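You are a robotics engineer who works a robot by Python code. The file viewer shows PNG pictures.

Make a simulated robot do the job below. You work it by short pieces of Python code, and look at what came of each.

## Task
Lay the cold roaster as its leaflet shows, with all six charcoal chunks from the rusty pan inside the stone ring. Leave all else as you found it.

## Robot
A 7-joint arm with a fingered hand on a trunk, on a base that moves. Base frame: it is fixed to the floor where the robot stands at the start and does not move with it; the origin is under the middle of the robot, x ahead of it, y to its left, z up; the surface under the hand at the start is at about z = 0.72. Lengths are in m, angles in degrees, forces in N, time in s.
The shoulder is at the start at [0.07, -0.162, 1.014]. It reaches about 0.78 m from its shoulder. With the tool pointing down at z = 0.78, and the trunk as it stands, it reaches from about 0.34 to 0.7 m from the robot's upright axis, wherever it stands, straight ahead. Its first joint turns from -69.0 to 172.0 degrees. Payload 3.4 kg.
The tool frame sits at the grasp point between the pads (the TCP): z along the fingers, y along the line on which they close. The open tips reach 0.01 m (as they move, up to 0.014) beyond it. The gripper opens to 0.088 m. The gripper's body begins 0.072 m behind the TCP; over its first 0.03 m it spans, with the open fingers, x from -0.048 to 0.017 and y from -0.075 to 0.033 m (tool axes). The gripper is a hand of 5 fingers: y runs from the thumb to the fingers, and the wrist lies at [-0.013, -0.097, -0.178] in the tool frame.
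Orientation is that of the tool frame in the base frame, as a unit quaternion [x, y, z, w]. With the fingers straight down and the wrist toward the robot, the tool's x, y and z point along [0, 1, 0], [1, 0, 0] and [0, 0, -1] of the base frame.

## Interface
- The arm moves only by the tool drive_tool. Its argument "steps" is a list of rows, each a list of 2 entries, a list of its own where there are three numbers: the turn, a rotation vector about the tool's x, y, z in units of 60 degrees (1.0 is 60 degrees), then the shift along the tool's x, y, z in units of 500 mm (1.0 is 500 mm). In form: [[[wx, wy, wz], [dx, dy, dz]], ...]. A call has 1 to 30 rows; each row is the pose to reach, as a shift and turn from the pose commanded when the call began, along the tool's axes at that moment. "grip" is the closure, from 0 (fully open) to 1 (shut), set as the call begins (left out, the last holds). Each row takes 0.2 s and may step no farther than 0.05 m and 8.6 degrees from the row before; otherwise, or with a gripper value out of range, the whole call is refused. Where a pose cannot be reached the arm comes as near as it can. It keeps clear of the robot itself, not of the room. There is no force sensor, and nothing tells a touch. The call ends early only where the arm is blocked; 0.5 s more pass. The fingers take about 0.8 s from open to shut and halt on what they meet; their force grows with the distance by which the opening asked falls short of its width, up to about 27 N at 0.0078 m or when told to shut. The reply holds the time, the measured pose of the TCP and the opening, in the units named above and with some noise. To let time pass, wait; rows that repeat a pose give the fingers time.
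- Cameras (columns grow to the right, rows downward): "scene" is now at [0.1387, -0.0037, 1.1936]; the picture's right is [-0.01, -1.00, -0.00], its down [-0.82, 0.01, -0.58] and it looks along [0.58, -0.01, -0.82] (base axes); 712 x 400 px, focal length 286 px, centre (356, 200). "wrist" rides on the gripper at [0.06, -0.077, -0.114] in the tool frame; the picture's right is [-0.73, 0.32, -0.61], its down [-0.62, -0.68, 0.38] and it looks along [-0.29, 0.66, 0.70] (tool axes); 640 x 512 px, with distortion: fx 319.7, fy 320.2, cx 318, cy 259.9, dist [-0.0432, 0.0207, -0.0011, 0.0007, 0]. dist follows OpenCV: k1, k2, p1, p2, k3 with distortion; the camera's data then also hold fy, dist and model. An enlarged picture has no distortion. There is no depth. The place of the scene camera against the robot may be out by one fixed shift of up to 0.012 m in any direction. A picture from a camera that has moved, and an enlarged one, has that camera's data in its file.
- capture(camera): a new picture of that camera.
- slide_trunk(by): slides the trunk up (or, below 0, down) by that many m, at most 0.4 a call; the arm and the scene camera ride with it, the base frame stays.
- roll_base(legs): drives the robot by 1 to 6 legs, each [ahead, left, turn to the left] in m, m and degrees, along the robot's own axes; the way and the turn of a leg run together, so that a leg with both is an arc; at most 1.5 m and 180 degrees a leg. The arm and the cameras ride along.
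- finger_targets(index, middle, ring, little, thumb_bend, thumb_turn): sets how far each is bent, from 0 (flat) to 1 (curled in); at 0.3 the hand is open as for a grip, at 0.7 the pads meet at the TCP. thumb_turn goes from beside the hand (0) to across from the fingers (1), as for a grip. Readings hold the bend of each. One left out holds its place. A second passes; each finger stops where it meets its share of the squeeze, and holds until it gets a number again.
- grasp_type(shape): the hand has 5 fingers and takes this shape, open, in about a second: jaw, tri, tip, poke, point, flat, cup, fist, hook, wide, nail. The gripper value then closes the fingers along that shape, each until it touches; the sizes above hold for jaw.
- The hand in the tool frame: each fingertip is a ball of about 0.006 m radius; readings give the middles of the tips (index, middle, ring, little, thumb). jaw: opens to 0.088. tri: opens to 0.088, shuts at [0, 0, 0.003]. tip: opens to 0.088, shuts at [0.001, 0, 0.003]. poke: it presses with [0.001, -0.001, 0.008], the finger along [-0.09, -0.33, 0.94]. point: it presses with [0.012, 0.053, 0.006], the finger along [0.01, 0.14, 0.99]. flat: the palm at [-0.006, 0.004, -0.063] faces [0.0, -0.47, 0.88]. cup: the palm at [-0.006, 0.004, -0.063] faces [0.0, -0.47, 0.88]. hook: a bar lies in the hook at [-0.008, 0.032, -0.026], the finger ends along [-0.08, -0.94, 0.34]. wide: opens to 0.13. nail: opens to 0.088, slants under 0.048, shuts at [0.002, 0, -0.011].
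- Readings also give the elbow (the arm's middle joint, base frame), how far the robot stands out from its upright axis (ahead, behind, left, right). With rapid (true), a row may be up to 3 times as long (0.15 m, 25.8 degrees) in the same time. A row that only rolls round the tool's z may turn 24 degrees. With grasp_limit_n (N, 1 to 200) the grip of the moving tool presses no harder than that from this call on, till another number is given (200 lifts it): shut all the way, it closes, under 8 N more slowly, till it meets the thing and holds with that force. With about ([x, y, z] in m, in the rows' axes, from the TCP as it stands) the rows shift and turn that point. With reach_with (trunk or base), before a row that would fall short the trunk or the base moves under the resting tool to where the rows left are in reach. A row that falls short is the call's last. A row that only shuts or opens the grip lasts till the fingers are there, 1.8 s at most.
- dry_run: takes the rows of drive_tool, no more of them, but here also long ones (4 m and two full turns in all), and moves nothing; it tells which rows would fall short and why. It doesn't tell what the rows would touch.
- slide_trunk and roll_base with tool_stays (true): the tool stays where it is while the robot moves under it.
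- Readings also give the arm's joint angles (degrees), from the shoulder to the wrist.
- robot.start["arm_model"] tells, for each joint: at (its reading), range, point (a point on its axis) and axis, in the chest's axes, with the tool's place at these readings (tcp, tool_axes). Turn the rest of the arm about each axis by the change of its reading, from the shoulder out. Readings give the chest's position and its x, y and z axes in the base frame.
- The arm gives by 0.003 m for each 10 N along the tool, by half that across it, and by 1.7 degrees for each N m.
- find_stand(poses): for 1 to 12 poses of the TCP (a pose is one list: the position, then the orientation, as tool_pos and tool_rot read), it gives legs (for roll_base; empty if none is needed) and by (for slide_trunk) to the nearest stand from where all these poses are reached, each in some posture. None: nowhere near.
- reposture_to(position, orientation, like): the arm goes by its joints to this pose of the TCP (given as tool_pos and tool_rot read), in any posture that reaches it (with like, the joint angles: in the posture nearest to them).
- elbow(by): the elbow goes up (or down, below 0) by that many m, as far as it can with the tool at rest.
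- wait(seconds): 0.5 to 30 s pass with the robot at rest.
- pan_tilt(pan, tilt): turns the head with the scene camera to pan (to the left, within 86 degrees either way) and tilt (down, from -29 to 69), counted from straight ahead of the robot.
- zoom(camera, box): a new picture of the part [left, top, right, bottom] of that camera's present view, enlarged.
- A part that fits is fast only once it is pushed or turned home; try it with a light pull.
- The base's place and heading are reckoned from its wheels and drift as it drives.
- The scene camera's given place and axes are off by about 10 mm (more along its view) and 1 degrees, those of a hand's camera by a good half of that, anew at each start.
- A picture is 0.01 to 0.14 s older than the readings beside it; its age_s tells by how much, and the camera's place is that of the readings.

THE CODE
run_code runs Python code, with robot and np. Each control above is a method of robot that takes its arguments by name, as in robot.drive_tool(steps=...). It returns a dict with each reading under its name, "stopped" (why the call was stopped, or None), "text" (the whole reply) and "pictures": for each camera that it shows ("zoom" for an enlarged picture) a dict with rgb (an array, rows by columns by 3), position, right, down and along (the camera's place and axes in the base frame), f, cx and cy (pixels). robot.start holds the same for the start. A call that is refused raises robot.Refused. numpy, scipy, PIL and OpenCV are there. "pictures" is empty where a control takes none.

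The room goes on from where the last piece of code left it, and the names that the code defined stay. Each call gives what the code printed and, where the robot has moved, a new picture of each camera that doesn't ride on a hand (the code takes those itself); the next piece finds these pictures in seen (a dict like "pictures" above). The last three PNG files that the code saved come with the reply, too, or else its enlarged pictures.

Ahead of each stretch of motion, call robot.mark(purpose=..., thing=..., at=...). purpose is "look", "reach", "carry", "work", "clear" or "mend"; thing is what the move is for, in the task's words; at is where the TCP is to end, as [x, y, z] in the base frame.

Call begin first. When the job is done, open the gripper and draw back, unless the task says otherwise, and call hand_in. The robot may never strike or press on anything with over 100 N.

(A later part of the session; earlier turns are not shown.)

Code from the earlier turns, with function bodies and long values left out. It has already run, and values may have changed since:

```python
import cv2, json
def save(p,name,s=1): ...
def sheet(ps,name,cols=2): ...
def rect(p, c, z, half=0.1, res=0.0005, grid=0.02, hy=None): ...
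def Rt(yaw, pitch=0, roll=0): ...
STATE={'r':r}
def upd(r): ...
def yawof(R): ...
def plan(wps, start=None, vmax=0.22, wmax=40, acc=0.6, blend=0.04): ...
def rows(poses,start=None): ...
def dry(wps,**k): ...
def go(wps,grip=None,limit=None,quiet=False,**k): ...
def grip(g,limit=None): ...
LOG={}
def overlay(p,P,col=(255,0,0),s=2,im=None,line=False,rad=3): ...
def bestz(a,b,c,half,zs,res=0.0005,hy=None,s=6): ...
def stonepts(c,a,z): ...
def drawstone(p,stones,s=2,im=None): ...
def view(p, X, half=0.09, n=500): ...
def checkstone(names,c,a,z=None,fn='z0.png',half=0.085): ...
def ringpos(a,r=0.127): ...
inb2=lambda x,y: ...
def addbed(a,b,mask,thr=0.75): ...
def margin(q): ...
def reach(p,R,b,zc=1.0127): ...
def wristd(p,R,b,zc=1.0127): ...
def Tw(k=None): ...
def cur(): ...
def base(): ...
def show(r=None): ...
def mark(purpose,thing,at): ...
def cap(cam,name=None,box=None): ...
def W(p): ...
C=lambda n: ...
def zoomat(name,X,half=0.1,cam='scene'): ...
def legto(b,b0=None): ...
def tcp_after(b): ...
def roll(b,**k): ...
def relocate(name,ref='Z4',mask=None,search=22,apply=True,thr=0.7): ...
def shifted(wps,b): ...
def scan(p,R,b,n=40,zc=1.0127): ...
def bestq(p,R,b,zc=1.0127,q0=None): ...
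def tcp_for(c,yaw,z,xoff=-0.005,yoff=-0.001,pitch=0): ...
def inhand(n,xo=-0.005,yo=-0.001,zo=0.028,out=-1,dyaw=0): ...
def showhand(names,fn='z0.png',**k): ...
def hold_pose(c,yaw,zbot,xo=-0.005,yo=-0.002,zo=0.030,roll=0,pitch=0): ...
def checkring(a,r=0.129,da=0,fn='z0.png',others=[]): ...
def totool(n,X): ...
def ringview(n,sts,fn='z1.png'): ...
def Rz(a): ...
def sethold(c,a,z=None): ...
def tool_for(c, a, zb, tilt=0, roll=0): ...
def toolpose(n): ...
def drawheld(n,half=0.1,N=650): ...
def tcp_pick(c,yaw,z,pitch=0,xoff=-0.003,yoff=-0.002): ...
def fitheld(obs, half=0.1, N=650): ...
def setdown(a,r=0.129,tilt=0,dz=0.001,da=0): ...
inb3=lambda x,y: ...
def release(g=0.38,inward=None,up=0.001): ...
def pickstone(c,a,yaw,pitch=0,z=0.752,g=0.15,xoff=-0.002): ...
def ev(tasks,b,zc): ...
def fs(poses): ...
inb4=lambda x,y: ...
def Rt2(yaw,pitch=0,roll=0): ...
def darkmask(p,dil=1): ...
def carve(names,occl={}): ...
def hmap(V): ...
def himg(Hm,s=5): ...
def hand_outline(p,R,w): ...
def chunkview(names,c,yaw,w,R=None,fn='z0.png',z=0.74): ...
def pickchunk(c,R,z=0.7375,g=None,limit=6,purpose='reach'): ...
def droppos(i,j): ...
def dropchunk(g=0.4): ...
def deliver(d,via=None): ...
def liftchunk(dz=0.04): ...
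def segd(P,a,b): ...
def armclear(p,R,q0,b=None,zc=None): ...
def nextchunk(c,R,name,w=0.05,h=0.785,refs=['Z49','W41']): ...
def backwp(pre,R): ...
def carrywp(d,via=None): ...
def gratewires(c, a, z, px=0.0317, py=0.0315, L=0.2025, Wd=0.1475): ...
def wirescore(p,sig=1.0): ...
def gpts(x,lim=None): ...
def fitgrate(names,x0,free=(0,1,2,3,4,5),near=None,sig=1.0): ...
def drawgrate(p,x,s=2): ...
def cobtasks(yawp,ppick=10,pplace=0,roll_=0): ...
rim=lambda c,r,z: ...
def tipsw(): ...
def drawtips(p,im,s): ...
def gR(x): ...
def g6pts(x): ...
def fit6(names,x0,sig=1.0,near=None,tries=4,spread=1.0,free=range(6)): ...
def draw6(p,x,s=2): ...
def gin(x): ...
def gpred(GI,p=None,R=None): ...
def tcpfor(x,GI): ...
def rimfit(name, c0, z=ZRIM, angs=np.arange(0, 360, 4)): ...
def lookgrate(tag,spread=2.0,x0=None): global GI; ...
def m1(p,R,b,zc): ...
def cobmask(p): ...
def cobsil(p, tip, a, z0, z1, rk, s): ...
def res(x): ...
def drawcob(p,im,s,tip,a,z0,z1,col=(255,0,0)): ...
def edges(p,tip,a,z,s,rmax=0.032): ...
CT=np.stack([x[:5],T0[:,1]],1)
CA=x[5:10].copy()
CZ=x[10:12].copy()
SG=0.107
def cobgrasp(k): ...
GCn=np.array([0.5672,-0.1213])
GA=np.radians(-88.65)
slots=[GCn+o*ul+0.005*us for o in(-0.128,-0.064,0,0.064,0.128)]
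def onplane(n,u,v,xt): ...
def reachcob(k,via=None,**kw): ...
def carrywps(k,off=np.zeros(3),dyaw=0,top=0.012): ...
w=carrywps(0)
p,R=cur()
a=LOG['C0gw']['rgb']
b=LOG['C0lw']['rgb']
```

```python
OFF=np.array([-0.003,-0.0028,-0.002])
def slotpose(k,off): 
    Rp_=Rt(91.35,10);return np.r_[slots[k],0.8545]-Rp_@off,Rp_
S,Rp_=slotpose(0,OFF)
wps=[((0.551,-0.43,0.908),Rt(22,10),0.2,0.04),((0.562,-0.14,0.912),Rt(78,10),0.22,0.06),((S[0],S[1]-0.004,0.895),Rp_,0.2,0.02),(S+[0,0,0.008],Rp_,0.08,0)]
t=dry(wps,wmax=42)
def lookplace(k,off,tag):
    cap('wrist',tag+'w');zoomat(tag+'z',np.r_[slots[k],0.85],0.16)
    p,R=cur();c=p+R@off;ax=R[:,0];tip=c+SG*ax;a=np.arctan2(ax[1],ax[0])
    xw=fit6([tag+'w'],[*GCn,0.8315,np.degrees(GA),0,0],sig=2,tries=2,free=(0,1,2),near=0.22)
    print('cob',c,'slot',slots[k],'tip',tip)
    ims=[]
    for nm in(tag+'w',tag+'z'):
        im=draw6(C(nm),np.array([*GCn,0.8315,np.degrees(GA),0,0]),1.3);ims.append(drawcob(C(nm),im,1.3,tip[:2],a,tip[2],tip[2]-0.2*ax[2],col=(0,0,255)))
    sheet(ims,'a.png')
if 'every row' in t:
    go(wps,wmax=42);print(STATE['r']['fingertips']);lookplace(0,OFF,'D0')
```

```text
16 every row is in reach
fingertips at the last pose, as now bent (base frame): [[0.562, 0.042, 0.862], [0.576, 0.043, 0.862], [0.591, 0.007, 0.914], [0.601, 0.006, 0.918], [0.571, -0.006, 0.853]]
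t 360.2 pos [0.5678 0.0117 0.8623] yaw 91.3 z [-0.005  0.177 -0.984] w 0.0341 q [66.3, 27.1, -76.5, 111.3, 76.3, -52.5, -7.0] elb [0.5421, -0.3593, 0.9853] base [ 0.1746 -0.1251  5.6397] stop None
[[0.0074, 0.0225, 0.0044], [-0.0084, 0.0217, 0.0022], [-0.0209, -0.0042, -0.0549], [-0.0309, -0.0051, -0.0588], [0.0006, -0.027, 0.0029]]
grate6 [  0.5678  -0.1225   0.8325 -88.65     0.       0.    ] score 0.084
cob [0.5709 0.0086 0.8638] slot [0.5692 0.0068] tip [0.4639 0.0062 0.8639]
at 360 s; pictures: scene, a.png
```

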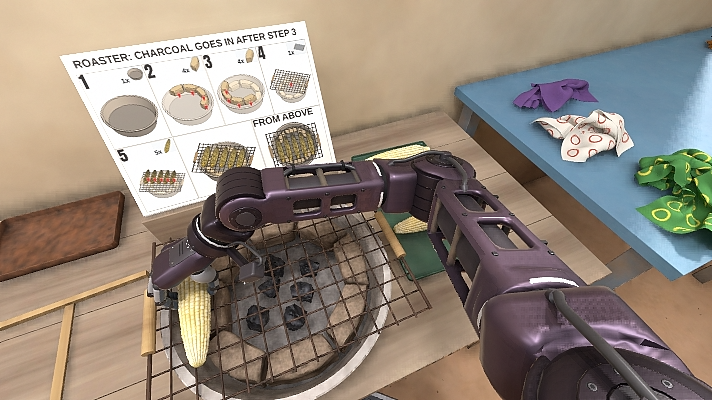

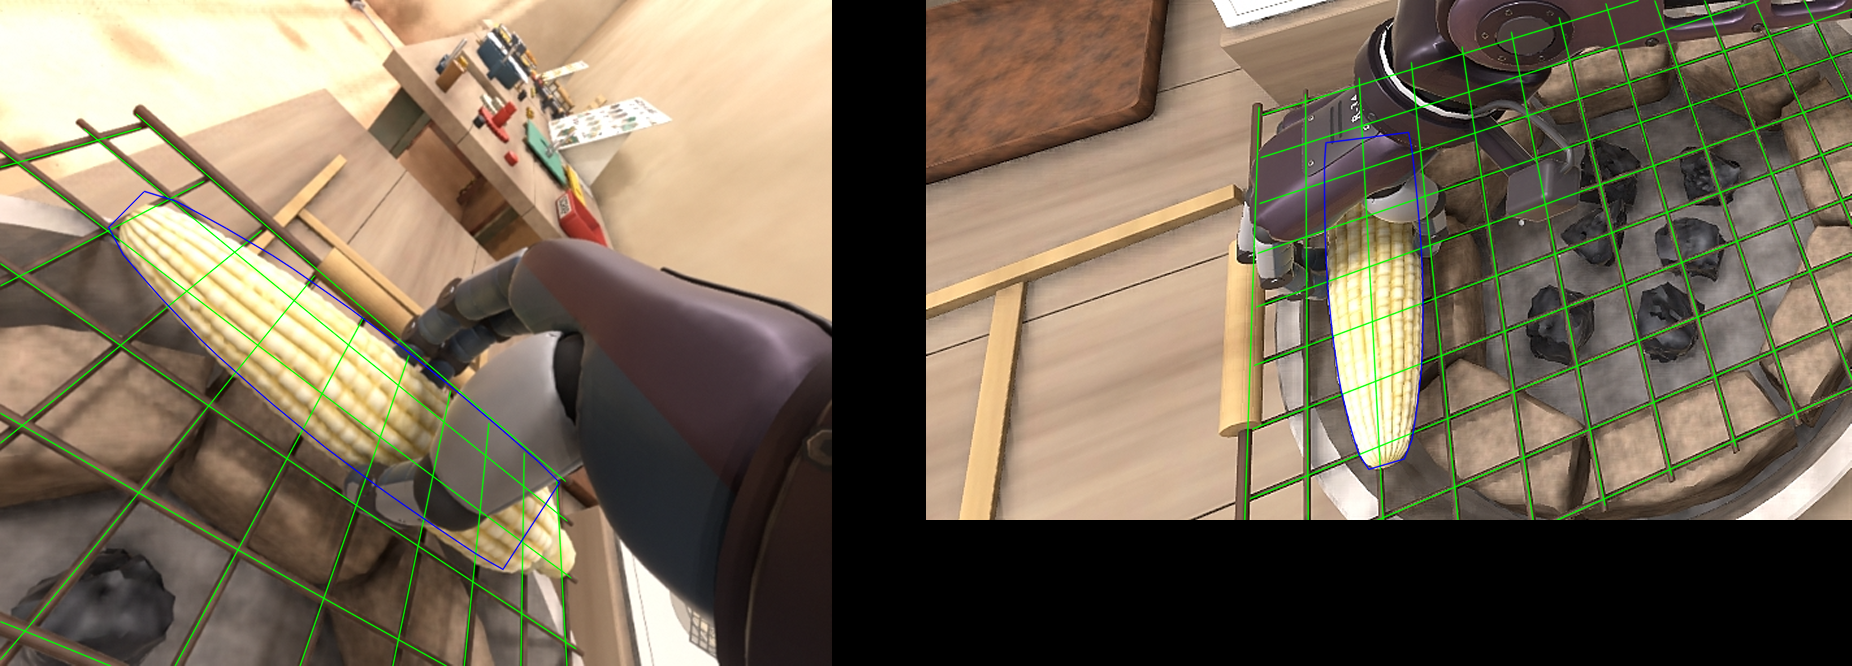

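```python
p,R=cur()
go([(p+[-0.001,-0.0025,-0.0095],R,0.04)])
def letgo(k):
    p,R=cur();mark('clear','cob',p-0.05*R[:,2])
    z=R[:,2]
    upd(robot.drive_tool(steps=rows([(p,R),(p-0.001*z,R),(p-0.008*z,R),(p-0.026*z,R),(p-0.048*z,R)]),grip=0.43));show()
    cap('wrist','E%dw'%k);zoomat('E%dz'%k,np.r_[GCn,0.85],0.25)
    sheet([LOG['E%dw'%k],LOG['E%dz'%k]],'a.png')
letgo(0)
```

```text
t 361.0 pos [0.5662 0.0104 0.857 ] yaw 91.4 z [-0.003  0.185 -0.983] w 0.0347 q [65.4, 27.8, -76.7, 111.6, 75.8, -51.5, -7.8] elb [0.5394, -0.3647, 0.9815] base [ 0.1746 -0.1251  5.6397] stop None
t 363.1 pos [ 0.5656 -0.0019  0.9004] yaw 91.3 z [-0.005  0.175 -0.985] w 0.0512 q [69.9, 29.5, -73.4, 114.8, 80.6, -55.8, -5.4] elb [0.5449, -0.3728, 1.0083] base [ 0.1746 -0.1251  5.6397] stop None
at 363 s; pictures: scene, a.png
```

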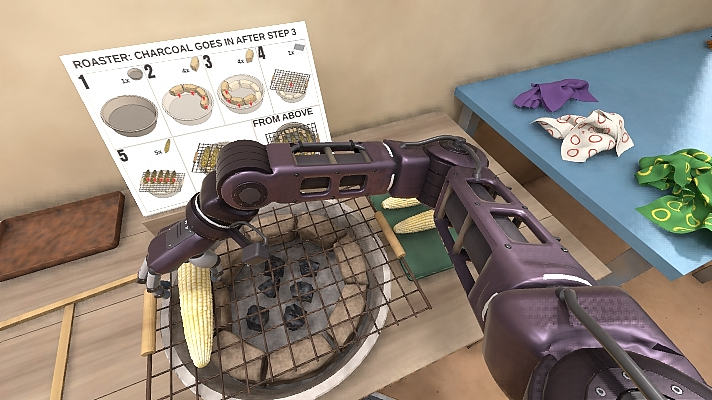

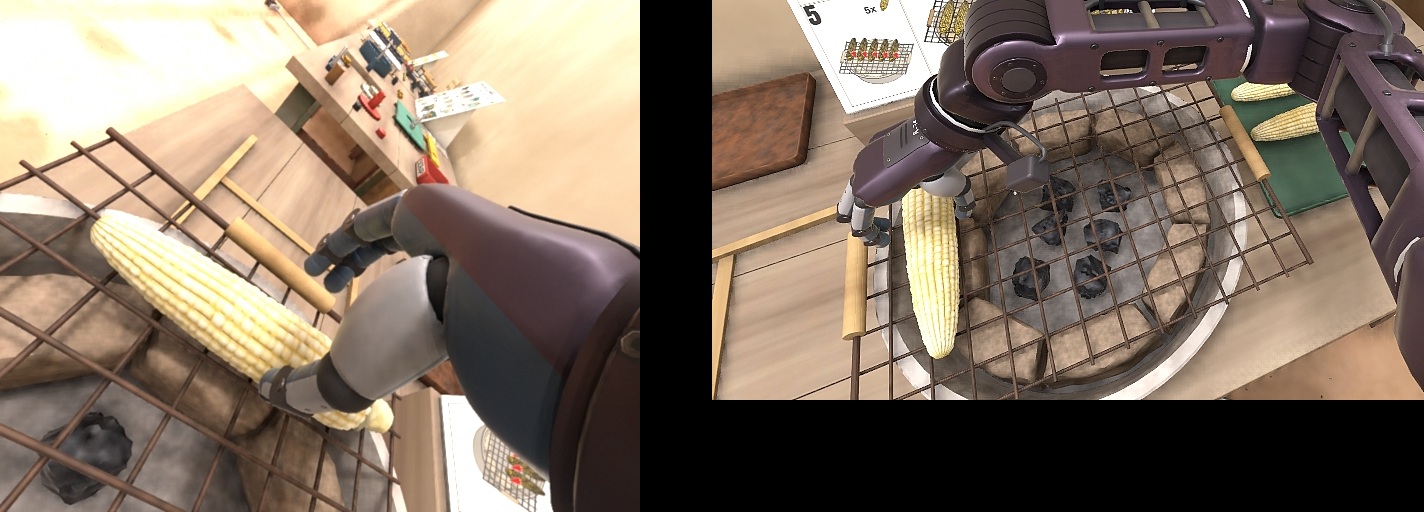

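```python
save(rect(C('E0z'),GCn,0.857,0.17,0.0005,0.02,0.23),'b.png')
def viaback(k):
    p,R=cur();P,yw=cobgrasp(k)
    return [((p[0]+0.002,p[1]-0.025,0.918),Rt(86,10),0.15,0.02),((p[0]+0.6*(P[0]-p[0]),-0.38,0.905),Rt(16,10),0.25,0.07)]
reachcob(1,viaback(1),vmax=0.25,wmax=42)
```

```text
17 every row is in reach
fingertips at the last pose, as now bent (base frame): [[0.663, -0.463, 0.749], [0.662, -0.478, 0.75], [0.617, -0.489, 0.793], [0.615, -0.498, 0.797], [0.6, -0.467, 0.74]]
t 367.7 pos [ 0.6211 -0.4799  0.7489] yaw -2.6 z [ 0.17  -0.003 -0.985] w 0.0612 q [47.8, 88.6, -88.8, 112.9, 5.1, -30.2, 90.9] elb [0.3252, -0.5768, 1.071] base [ 0.1746 -0.1251  5.6397] stop None
err tool [ 0.0007 -0.0003  0.0006] dz -0.0005999999999999339
at 368 s; pictures: scene, b.png, a.png
```

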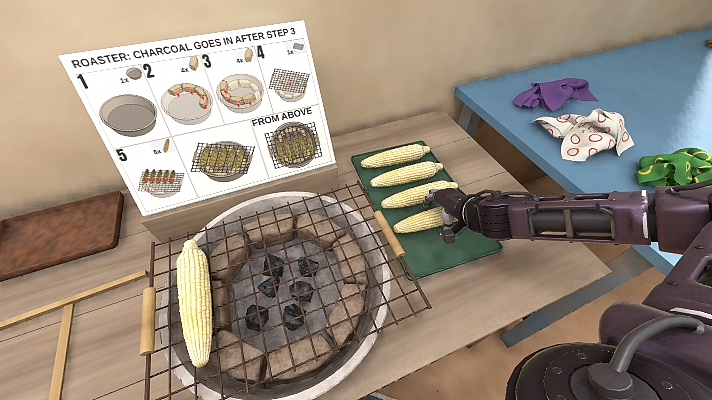

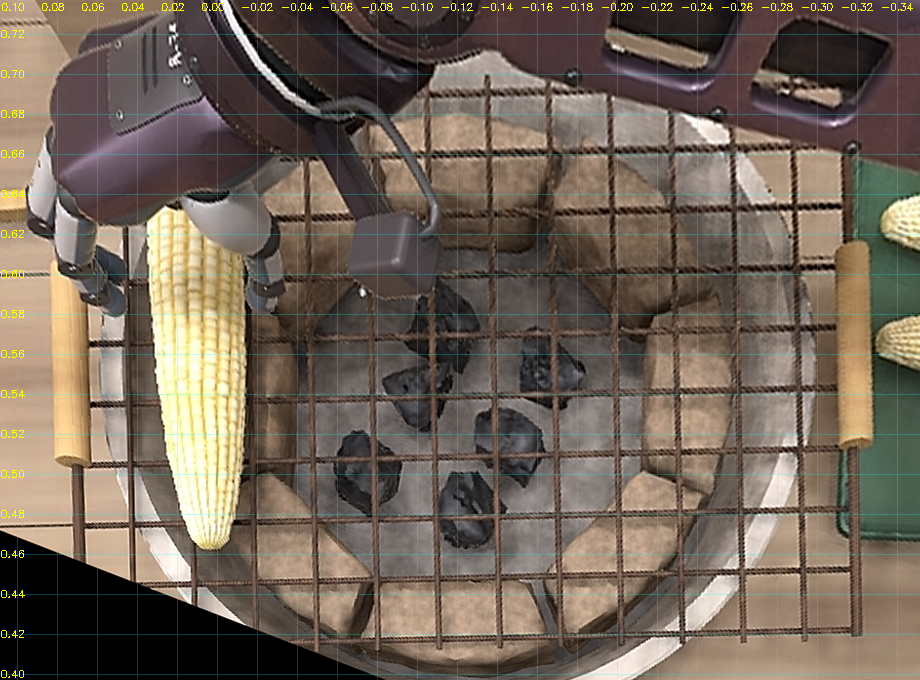

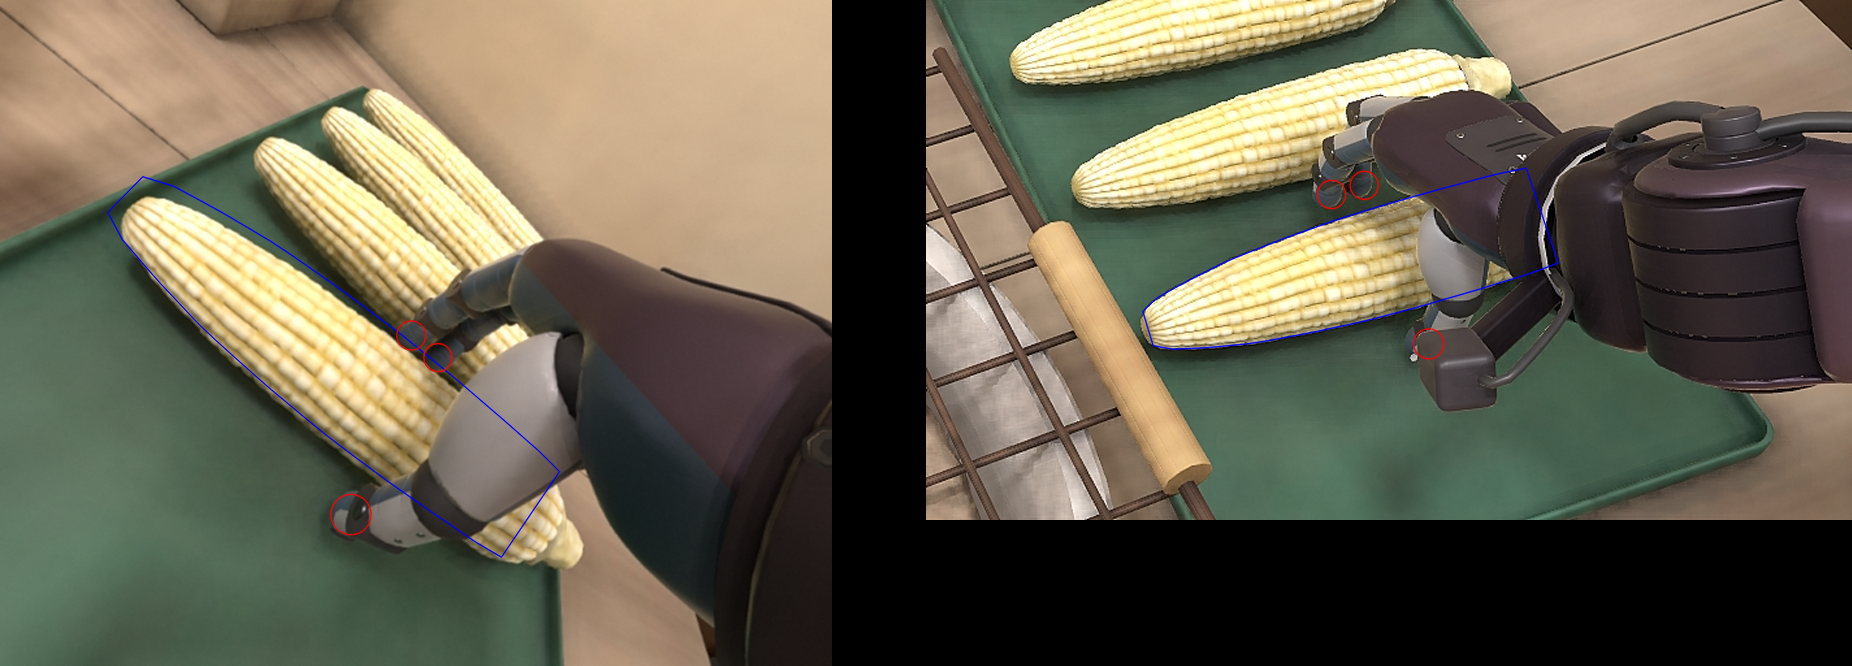

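```python
def carrycob(k,off=OFF,bias=np.array([0,-0.0015,0])):
    p,R=cur();S,Rp_=slotpose(k,off);S=S+bias;S[2]=0.858;y0=yawof(R)
    ym=min(S[1]-0.07,-0.20)
    wps=[(p+[0,0,0.03],R,0.09,0.012),((p[0]+0.15*(S[0]-p[0]),p[1]+0.005,0.90),Rt(y0+18,10),0.2,0.05),((S[0]+0.12*(p[0]-S[0]),ym-0.02,0.908),Rt(77,10),0.22,0.06),((S[0],S[1]-0.006,0.893),Rp_,0.2,0.02),(S,Rp_,0.06,0)]
    ps=plan(wps,wmax=42);cl=[];cb=[]
    for q,Q in ps:
        A=q+np.linspace(-0.102,0.107,12)[:,None]*Q[:,0]
        cl.append(min([a[2]-0.022-0.845 for a in A if a[1]>-0.36 and a[0]<0.74] or [1]))
        cb.append(min([0.805+(a[2]-0.816)*0.577-a[0]-0.022 for a in A if a[1]>-0.32] or [1]))
    print('over grate',np.round(cl,3),'to leaflet',round(min(cb),3))
    t=dry(wps,wmax=42)
    if 'every row' not in t or min(cb)<0.04 or min(cl[:-4])<0.02: print('not moved');return
    mark('carry','cob',S);go(wps,wmax=42);print(STATE['r']['fingertips'],'err',cur()[0]-S);lookplace(k,off,'D%d'%k)
grip(1.0,9);cap('wrist','C1gw')
if 0.03<STATE['r']['grip_width']<0.045: carrycob(1)
```

```text
t 369.2 pos [ 0.6211 -0.4798  0.7488] yaw -2.6 z [ 0.17  -0.003 -0.985] w 0.0378 q [47.8, 88.6, -88.8, 112.9, 5.1, -30.3, 91.0] elb [0.3252, -0.5768, 1.071] base [ 0.1746 -0.1251  5.6397] stop None
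[[0.0068, 0.0248, 0.0027], [-0.0067, 0.025, 0.0027], [-0.0212, -0.0062, -0.0483], [-0.0295, -0.0073, -0.0525], [0.0004, -0.025, 0.0019]] [0.53, 0.53, 0.96, 0.97, 0.53, 1.0]
over grate [ 1.     1.     1.     1.     1.     0.033  0.035  0.036  0.037  0.038  0.039  0.04   0.038  0.035  0.032  0.028  0.021  0.013  0.001 -0.009] to leaflet 0.138
20 every row is in reach
fingertips at the last pose, as now bent (base frame): [[0.565, -0.02, 0.856], [0.579, -0.019, 0.856], [0.595, -0.058, 0.901], [0.604, -0.059, 0.906], [0.574, -0.069, 0.848]]
t 373.7 pos [ 0.5704 -0.0543  0.8581] yaw 91.4 z [ 0.001  0.169 -0.986] w 0.0346 q [58.2, 37.2, -66.7, 116.8, 80.3, -57.9, -16.1] elb [0.5126, -0.413, 0.9663] base [ 0.1746 -0.1251  5.6397] stop None
[[0.0074, 0.0232, 0.0036], [-0.007, 0.0243, 0.0032], [-0.0228, -0.0038, -0.0549], [-0.0309, -0.004, -0.0602], [-0.0017, -0.0248, 0.0026]] err [0.0027 0.0013 0.0001]
grate6 [  0.5674  -0.1224   0.8323 -88.65     0.       0.    ] score 0.072
cob [ 0.5734 -0.0574  0.8596] slot [ 0.5707 -0.0572] tip [ 0.4665 -0.0599  0.8591]
at 374 s; pictures: scene, a.png
```

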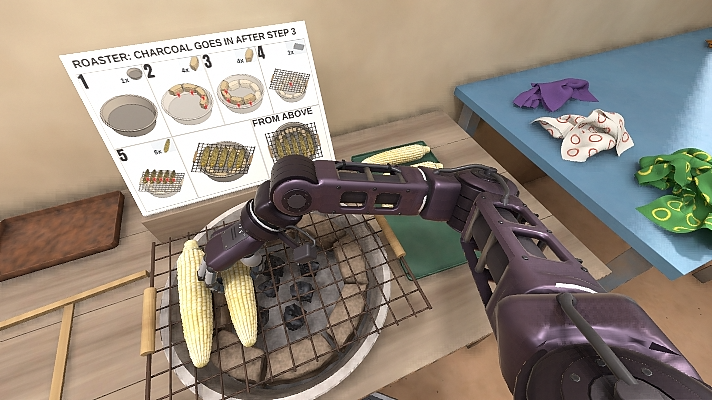

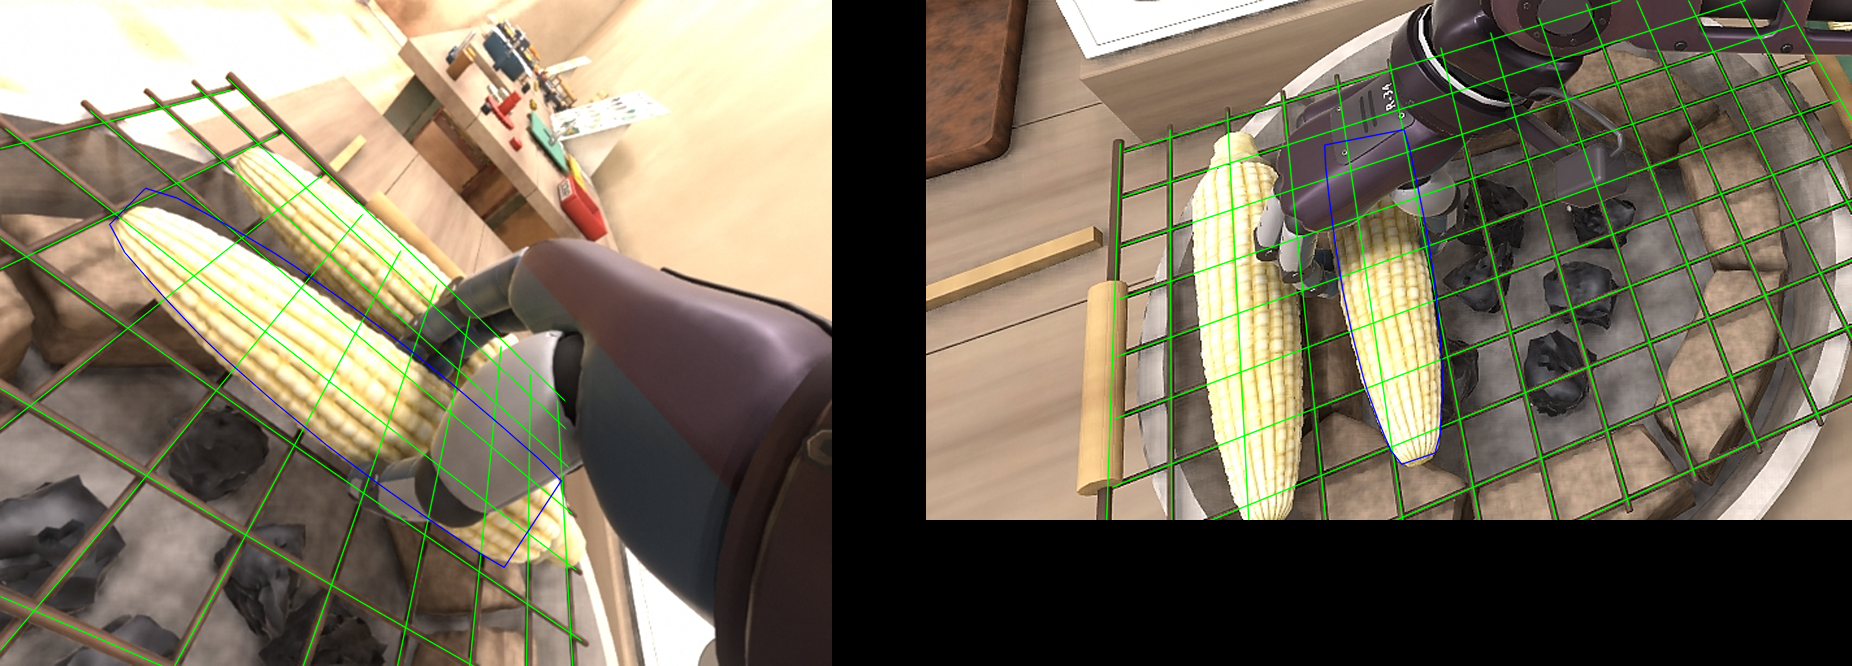

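```python
letgo(1)
save(rect(C('E1z'),GCn,0.857,0.17,0.0005,0.02,0.23),'b.png')
reachcob(2,viaback(2),vmax=0.25,wmax=42)
```

```text
t 376.6 pos [ 0.5694 -0.0619  0.9014] yaw 91.3 z [-0.001  0.169 -0.986] w 0.0515 q [63.0, 38.3, -63.5, 119.3, 85.2, -61.9, -13.0] elb [0.5196, -0.4205, 0.9891] base [ 0.1746 -0.1251  5.6397] stop None
17 every row is in reach
fingertips at the last pose, as now bent (base frame): [[0.736, -0.468, 0.751], [0.735, -0.482, 0.752], [0.69, -0.495, 0.795], [0.688, -0.504, 0.801], [0.673, -0.473, 0.741]]
t 380.7 pos [ 0.6989 -0.4843  0.7504] yaw -2.7 z [ 0.169 -0.005 -0.986] w 0.0636 q [35.0, 77.3, -63.0, 97.6, 29.4, -30.0, 62.3] elb [0.36, -0.5589, 1.0282] base [ 0.1746 -0.1251  5.6397] stop None
err tool [ 0.0007  0.0037 -0.0003] dz 0.0009000000000000119
at 381 s; pictures: scene, b.png, a.png
```

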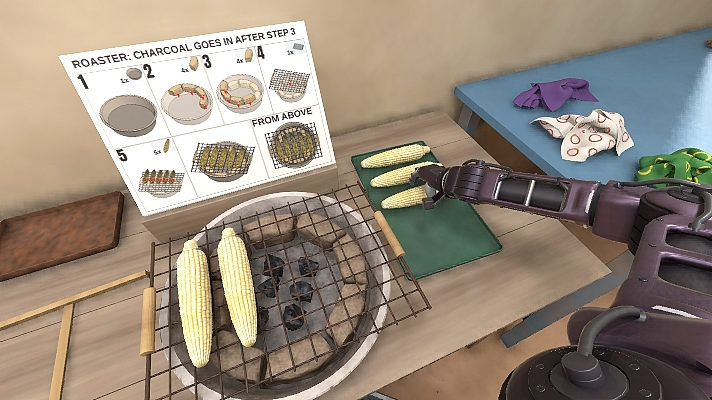

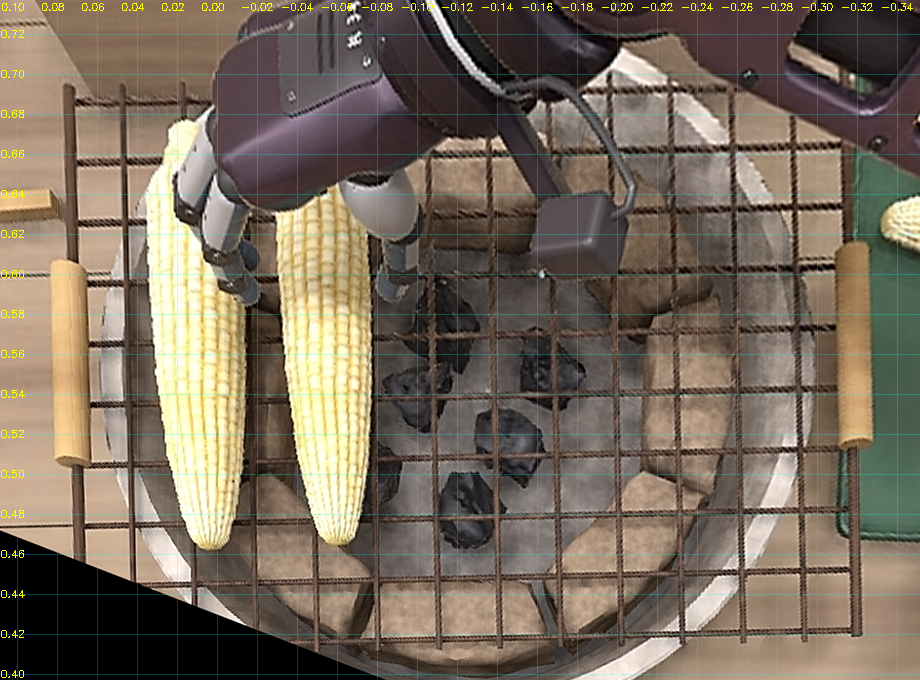

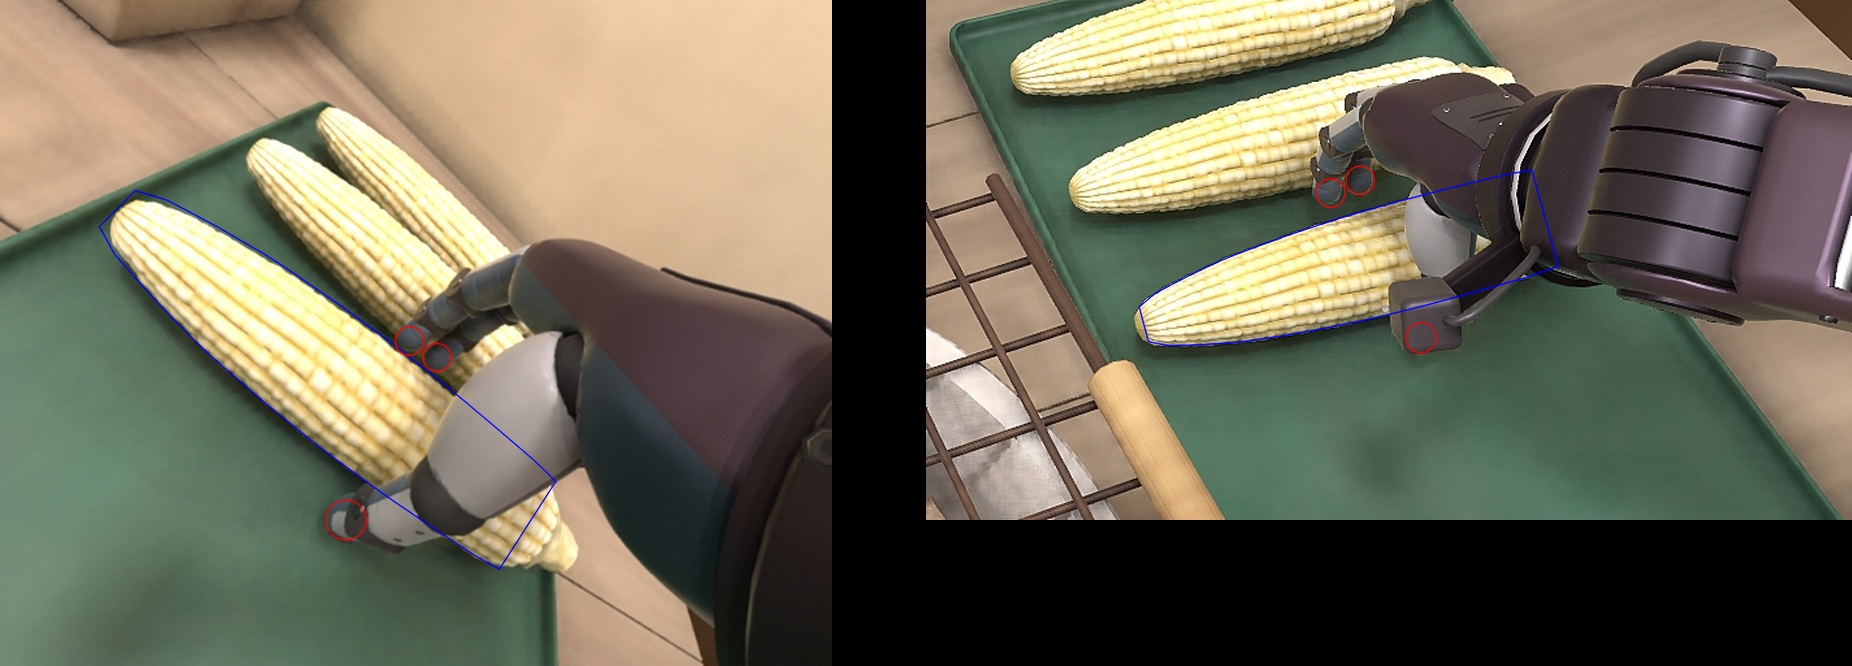

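```python
grip(1.0,9);cap('wrist','C2gw')
ft=np.array(STATE['r']['fingertips']);oy=(ft[:2,1].mean()+ft[4,1])/2;print(oy)
if 0.03<STATE['r']['grip_width']<0.045: carrycob(2,np.array([-0.0015,oy,-0.001]))
```

```text
t 382.6 pos [ 0.6992 -0.4843  0.7504] yaw -2.7 z [ 0.172 -0.005 -0.985] w 0.0356 q [35.0, 77.3, -62.9, 97.6, 29.3, -30.0, 62.3] elb [0.36, -0.5589, 1.0282] base [ 0.1746 -0.1251  5.6397] stop None
[[0.0069, 0.0222, 0.0031], [-0.007, 0.0213, 0.0033], [-0.0209, -0.0062, -0.0503], [-0.0301, -0.0046, -0.0556], [-0.0004, -0.027, 0.0024]] [0.55, 0.56, 0.98, 1.0, 0.54, 1.0]
-0.0026250000000000006
over grate [ 1.     1.     1.     1.     1.     0.032  0.035  0.036  0.037  0.038  0.039  0.04   0.039  0.034  0.029  0.021  0.012  0.001 -0.009] to leaflet 0.135
19 every row is in reach
fingertips at the last pose, as now bent (base frame): [[0.564, -0.089, 0.857], [0.578, -0.088, 0.857], [0.594, -0.124, 0.904], [0.603, -0.125, 0.91], [0.573, -0.137, 0.85]]
t 386.8 pos [ 0.5675 -0.1212  0.858 ] yaw 91.4 z [-0.003  0.179 -0.984] w 0.0343 q [54.8, 49.3, -62.6, 120.7, 89.3, -56.8, -25.9] elb [0.4759, -0.4694, 0.9767] base [ 0.1746 -0.1251  5.6397] stop None
[[0.0069, 0.0224, 0.0035], [-0.0067, 0.021, 0.003], [-0.0218, -0.0051, -0.0539], [-0.0303, -0.0051, -0.0588], [0.0004, -0.0273, 0.0025]] err [-0.0031 -0.0013  0.    ]
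grate6 [  0.5687  -0.1224   0.8322 -88.65     0.       0.    ] score 0.075
cob [ 0.5691 -0.1239  0.8585] slot [ 0.5722 -0.1212] tip [ 0.4621 -0.1265  0.8584]
at 387 s; pictures: scene, a.png
```

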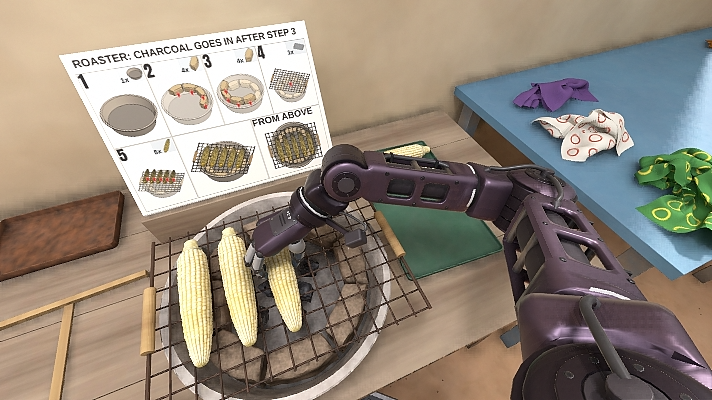

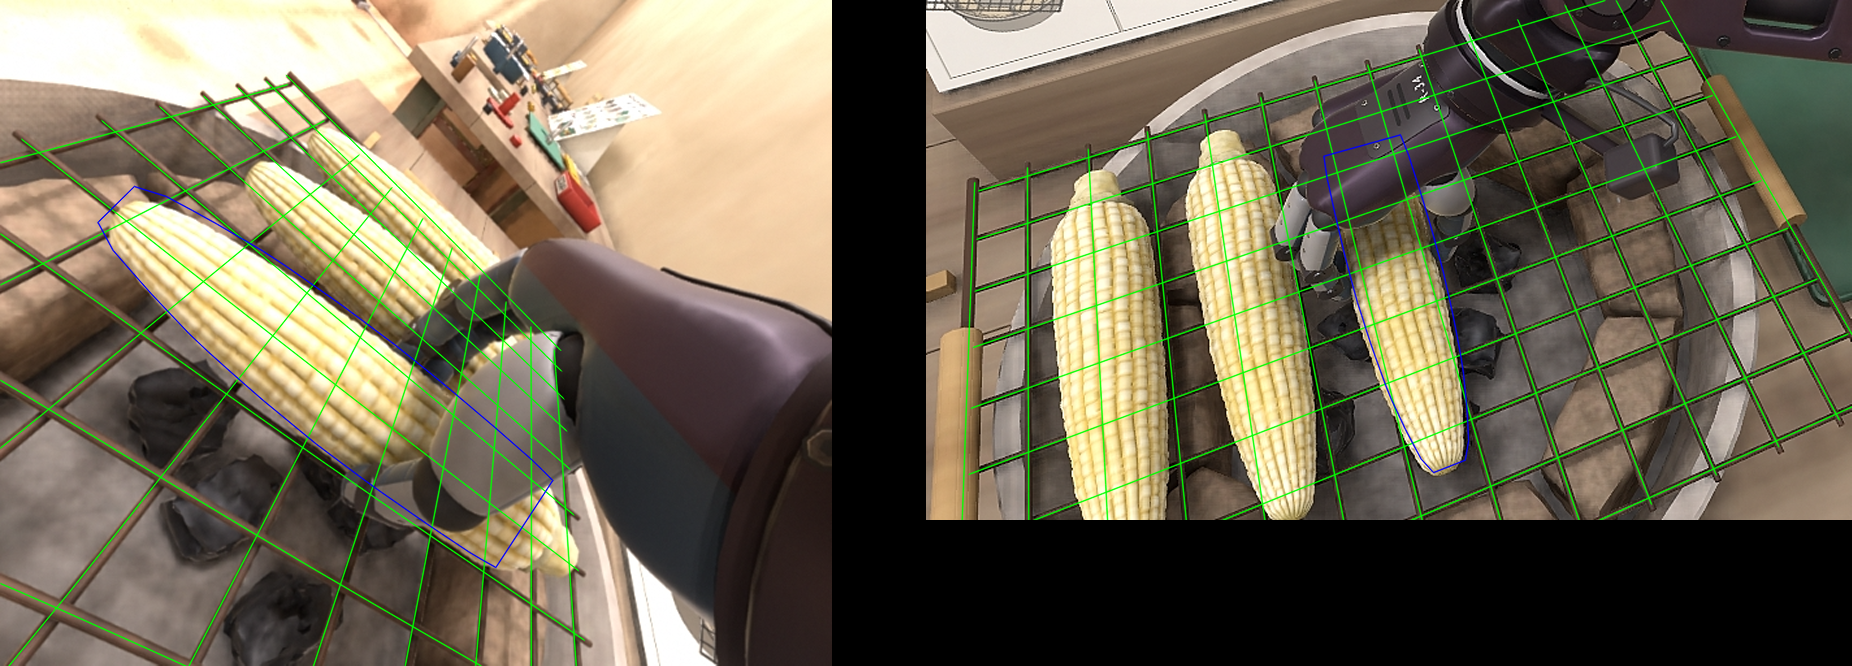

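```python
letgo(2)
reachcob(3,viaback(3),vmax=0.25,wmax=42)
zoomat('E2y',np.r_[GCn,0.85],0.25);save(rect(C('E2y'),GCn,0.857,0.17,0.0005,0.02,0.23),'b.png')
```

```text
t 388.9 pos [ 0.5661 -0.1302  0.903 ] yaw 91.4 z [-0.005  0.173 -0.985] w 0.0506 q [60.5, 51.1, -60.5, 122.9, 94.6, -60.5, -22.8] elb [0.4803, -0.4772, 1.0052] base [ 0.1746 -0.1251  5.6397] stop None
17 every row is in reach
fingertips at the last pose, as now bent (base frame): [[0.811, -0.469, 0.753], [0.81, -0.483, 0.754], [0.765, -0.495, 0.796], [0.762, -0.505, 0.801], [0.749, -0.474, 0.743]]
t 393.3 pos [ 0.7724 -0.4876  0.7515] yaw -2.8 z [ 0.177 -0.011 -0.984] w 0.0628 q [42.8, 64.9, -59.4, 79.2, 45.3, -31.5, 38.6] elb [0.4093, -0.5288, 0.9948] base [ 0.1746 -0.1251  5.6397] stop None
err tool [ 0.0003  0.0031 -0.0015] dz 0.0020000000000000018
at 393 s; pictures: scene, a.png, b.png
```

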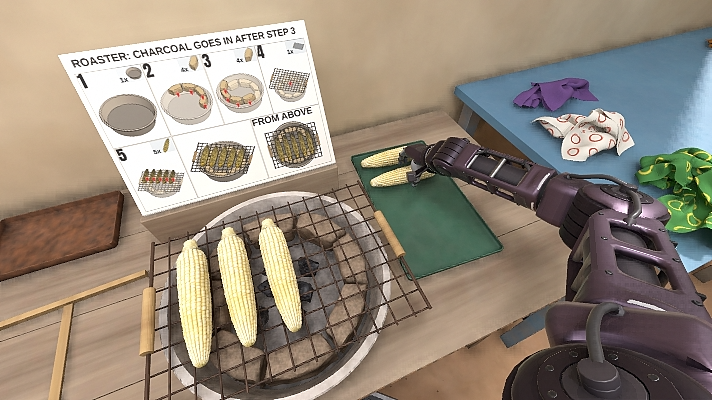

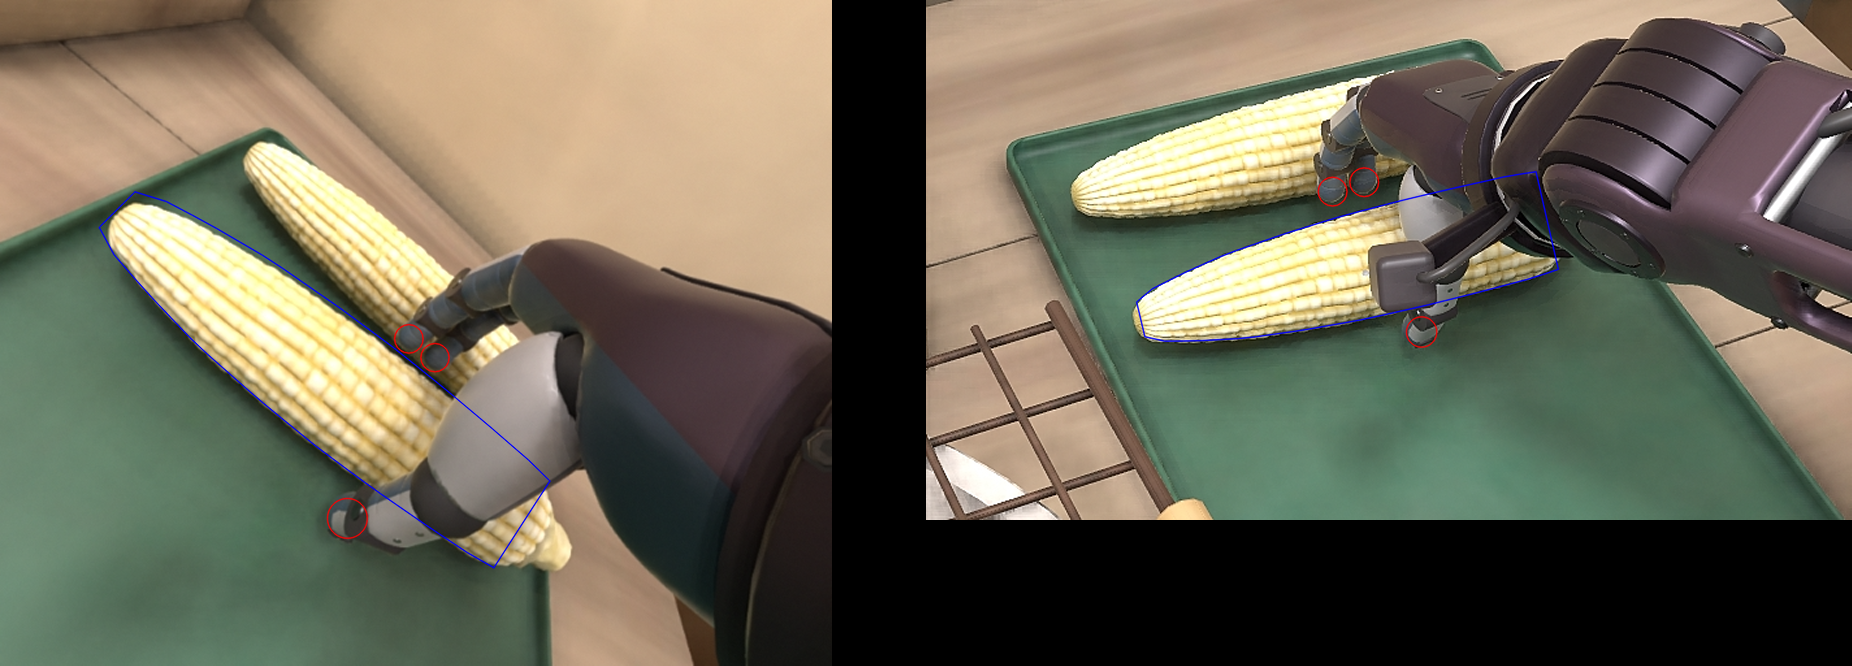

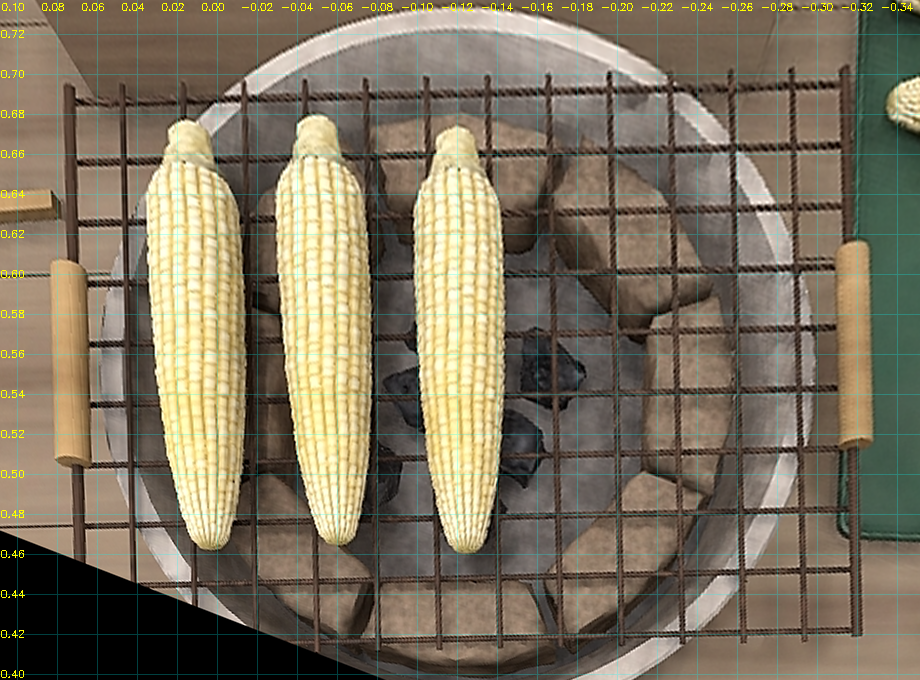

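```python
p,R=cur();upd(robot.drive_tool(steps=rows([(p+[-0.001,0,-0.0025],R)])));show()
grip(1.0,9);cap('wrist','C3gw')
ft=np.array(STATE['r']['fingertips']);oy=(ft[:2,1].mean()+ft[4,1])/2;print(oy)
if 0.03<STATE['r']['grip_width']<0.045: carrycob(3,np.array([-0.002,oy,-0.001]),bias=np.array([0.001,0,0]))
```

```text
t 393.8 pos [ 0.7731 -0.4866  0.7497] yaw -2.9 z [ 0.177 -0.014 -0.984] w 0.0628 q [42.4, 65.0, -59.3, 79.3, 45.0, -31.3, 38.9] elb [0.4079, -0.5285, 0.9924] base [ 0.1746 -0.1251  5.6397] stop None
t 395.6 pos [ 0.7731 -0.4865  0.7502] yaw -2.8 z [ 0.179 -0.01  -0.984] w 0.0359 q [42.3, 64.9, -59.3, 79.3, 44.8, -31.2, 39.1] elb [0.4079, -0.5285, 0.9924] base [ 0.1746 -0.1251  5.6397] stop None
[[0.0072, 0.0237, 0.0038], [-0.0065, 0.0243, 0.0028], [-0.0209, -0.0064, -0.0478], [-0.0302, -0.0065, -0.0535], [-0.0006, -0.0259, 0.0026]] [0.53, 0.54, 0.96, 0.98, 0.54, 1.0]
-0.0009499999999999995
over grate [ 1.     1.     1.     1.     1.     1.     0.035  0.036  0.037  0.038  0.039  0.04   0.039  0.035  0.029  0.021  0.012  0.001 -0.009] to leaflet 0.133
19 every row is in reach
fingertips at the last pose, as now bent (base frame): [[0.569, -0.149, 0.857], [0.583, -0.149, 0.858], [0.598, -0.187, 0.903], [0.608, -0.189, 0.909], [0.578, -0.197, 0.85]]
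t 399.7 pos [ 0.5705 -0.1845  0.8583] yaw 91.0 z [-0.007  0.171 -0.985] w 0.0344 q [52.4, 60.1, -60.0, 120.4, 99.6, -56.4, -37.6] elb [0.4372, -0.5128, 1.0001] base [ 0.1746 -0.1251  5.6397] stop None
[[0.0075, 0.0229, 0.0042], [-0.0071, 0.0224, 0.0031], [-0.0205, -0.0037, -0.0557], [-0.0312, -0.0051, -0.0594], [0.0008, -0.0257, 0.0033]] err [-0.0022 -0.0004  0.0003]
grate6 [  0.5675  -0.1213   0.8318 -88.65     0.       0.    ] score 0.069
cob [ 0.5725 -0.1856  0.8591] slot [ 0.5737 -0.1852] tip [ 0.4655 -0.1874  0.8595]
at 400 s; pictures: scene, a.png
```

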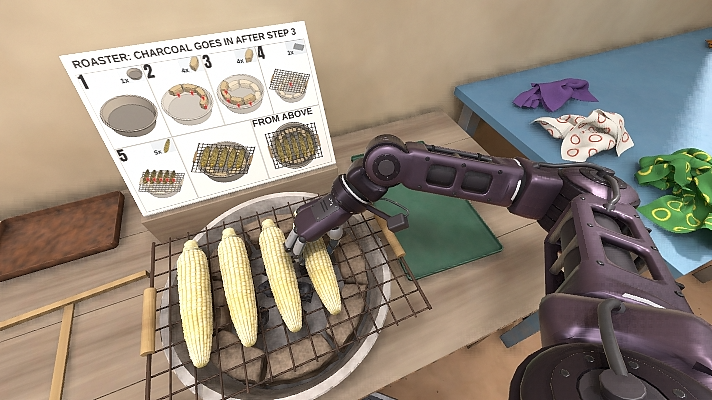

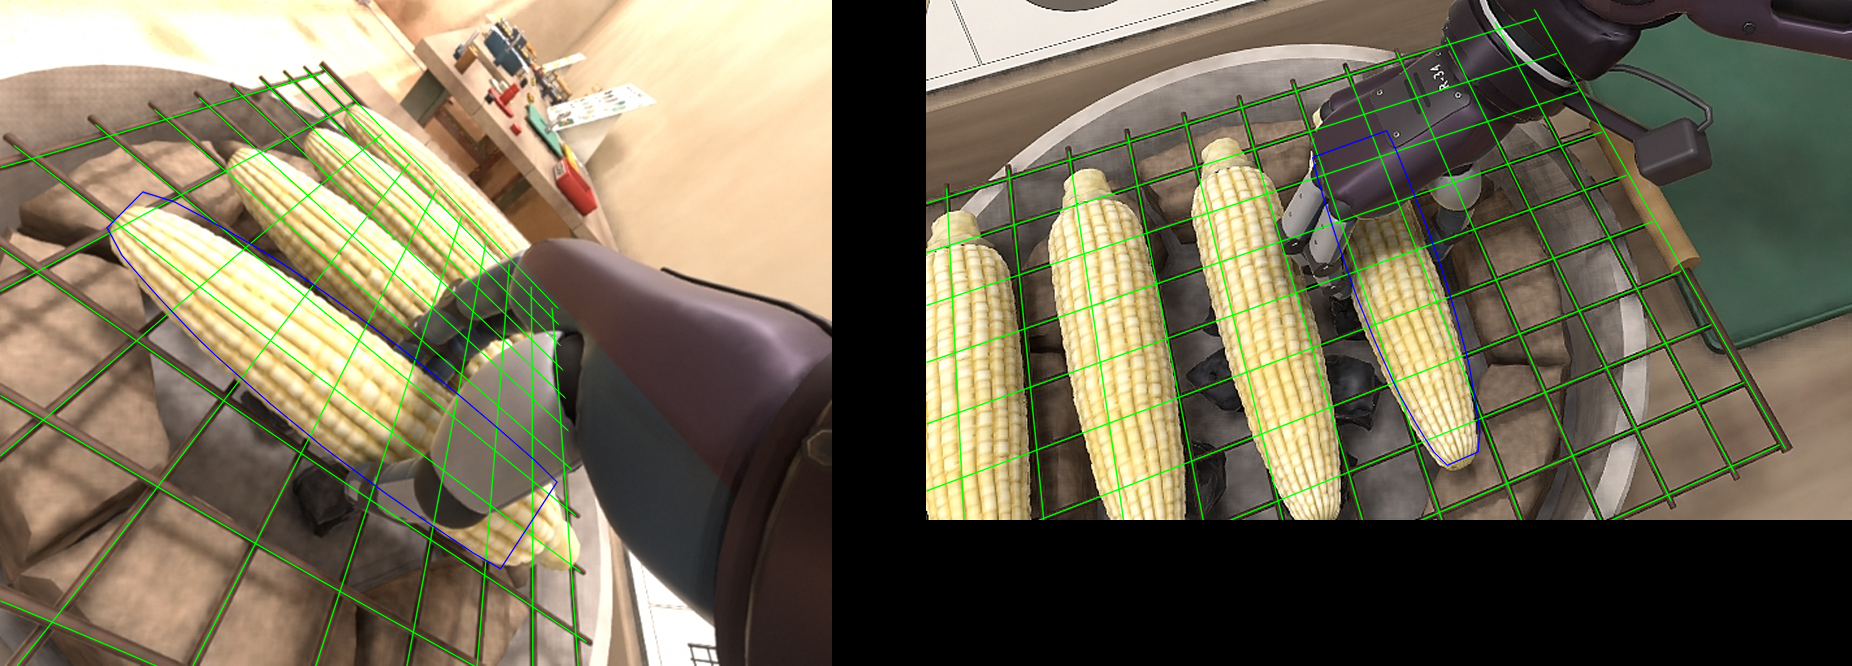

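```python
letgo(3)
_cg=cobgrasp
def cobgrasp(k):
    P,yw=_cg(k);return P+[-0.002,0,-0.002],yw
reachcob(4,viaback(4),vmax=0.25,wmax=42)
zoomat('E3y',np.r_[GCn,0.85],0.25);save(rect(C('E3y'),GCn,0.857,0.17,0.0005,0.02,0.23),'b.png')
```

```text
t 401.9 pos [ 0.5701 -0.1924  0.905 ] yaw 90.8 z [-0.004  0.171 -0.985] w 0.0526 q [59.1, 62.3, -58.5, 122.0, 105.4, -60.3, -35.0] elb [0.4433, -0.5188, 1.02] base [ 0.1746 -0.1251  5.6397] stop None
18 every row is in reach
fingertips at the last pose, as now bent (base frame): [[0.885, -0.47, 0.747], [0.884, -0.484, 0.748], [0.838, -0.497, 0.791], [0.836, -0.505, 0.796], [0.822, -0.475, 0.737]]
t 406.1 pos [ 0.8448 -0.4871  0.7452] yaw -2.4 z [ 0.168 -0.006 -0.986] w 0.0645 q [53.8, 49.6, -60.4, 51.3, 63.3, -30.1, 11.4] elb [0.4744, -0.474, 0.978] base [ 0.1746 -0.1251  5.6397] stop None
err tool [0.0038 0.0022 0.0027] dz -0.0022999999999999687
at 406 s; pictures: scene, a.png, b.png
```

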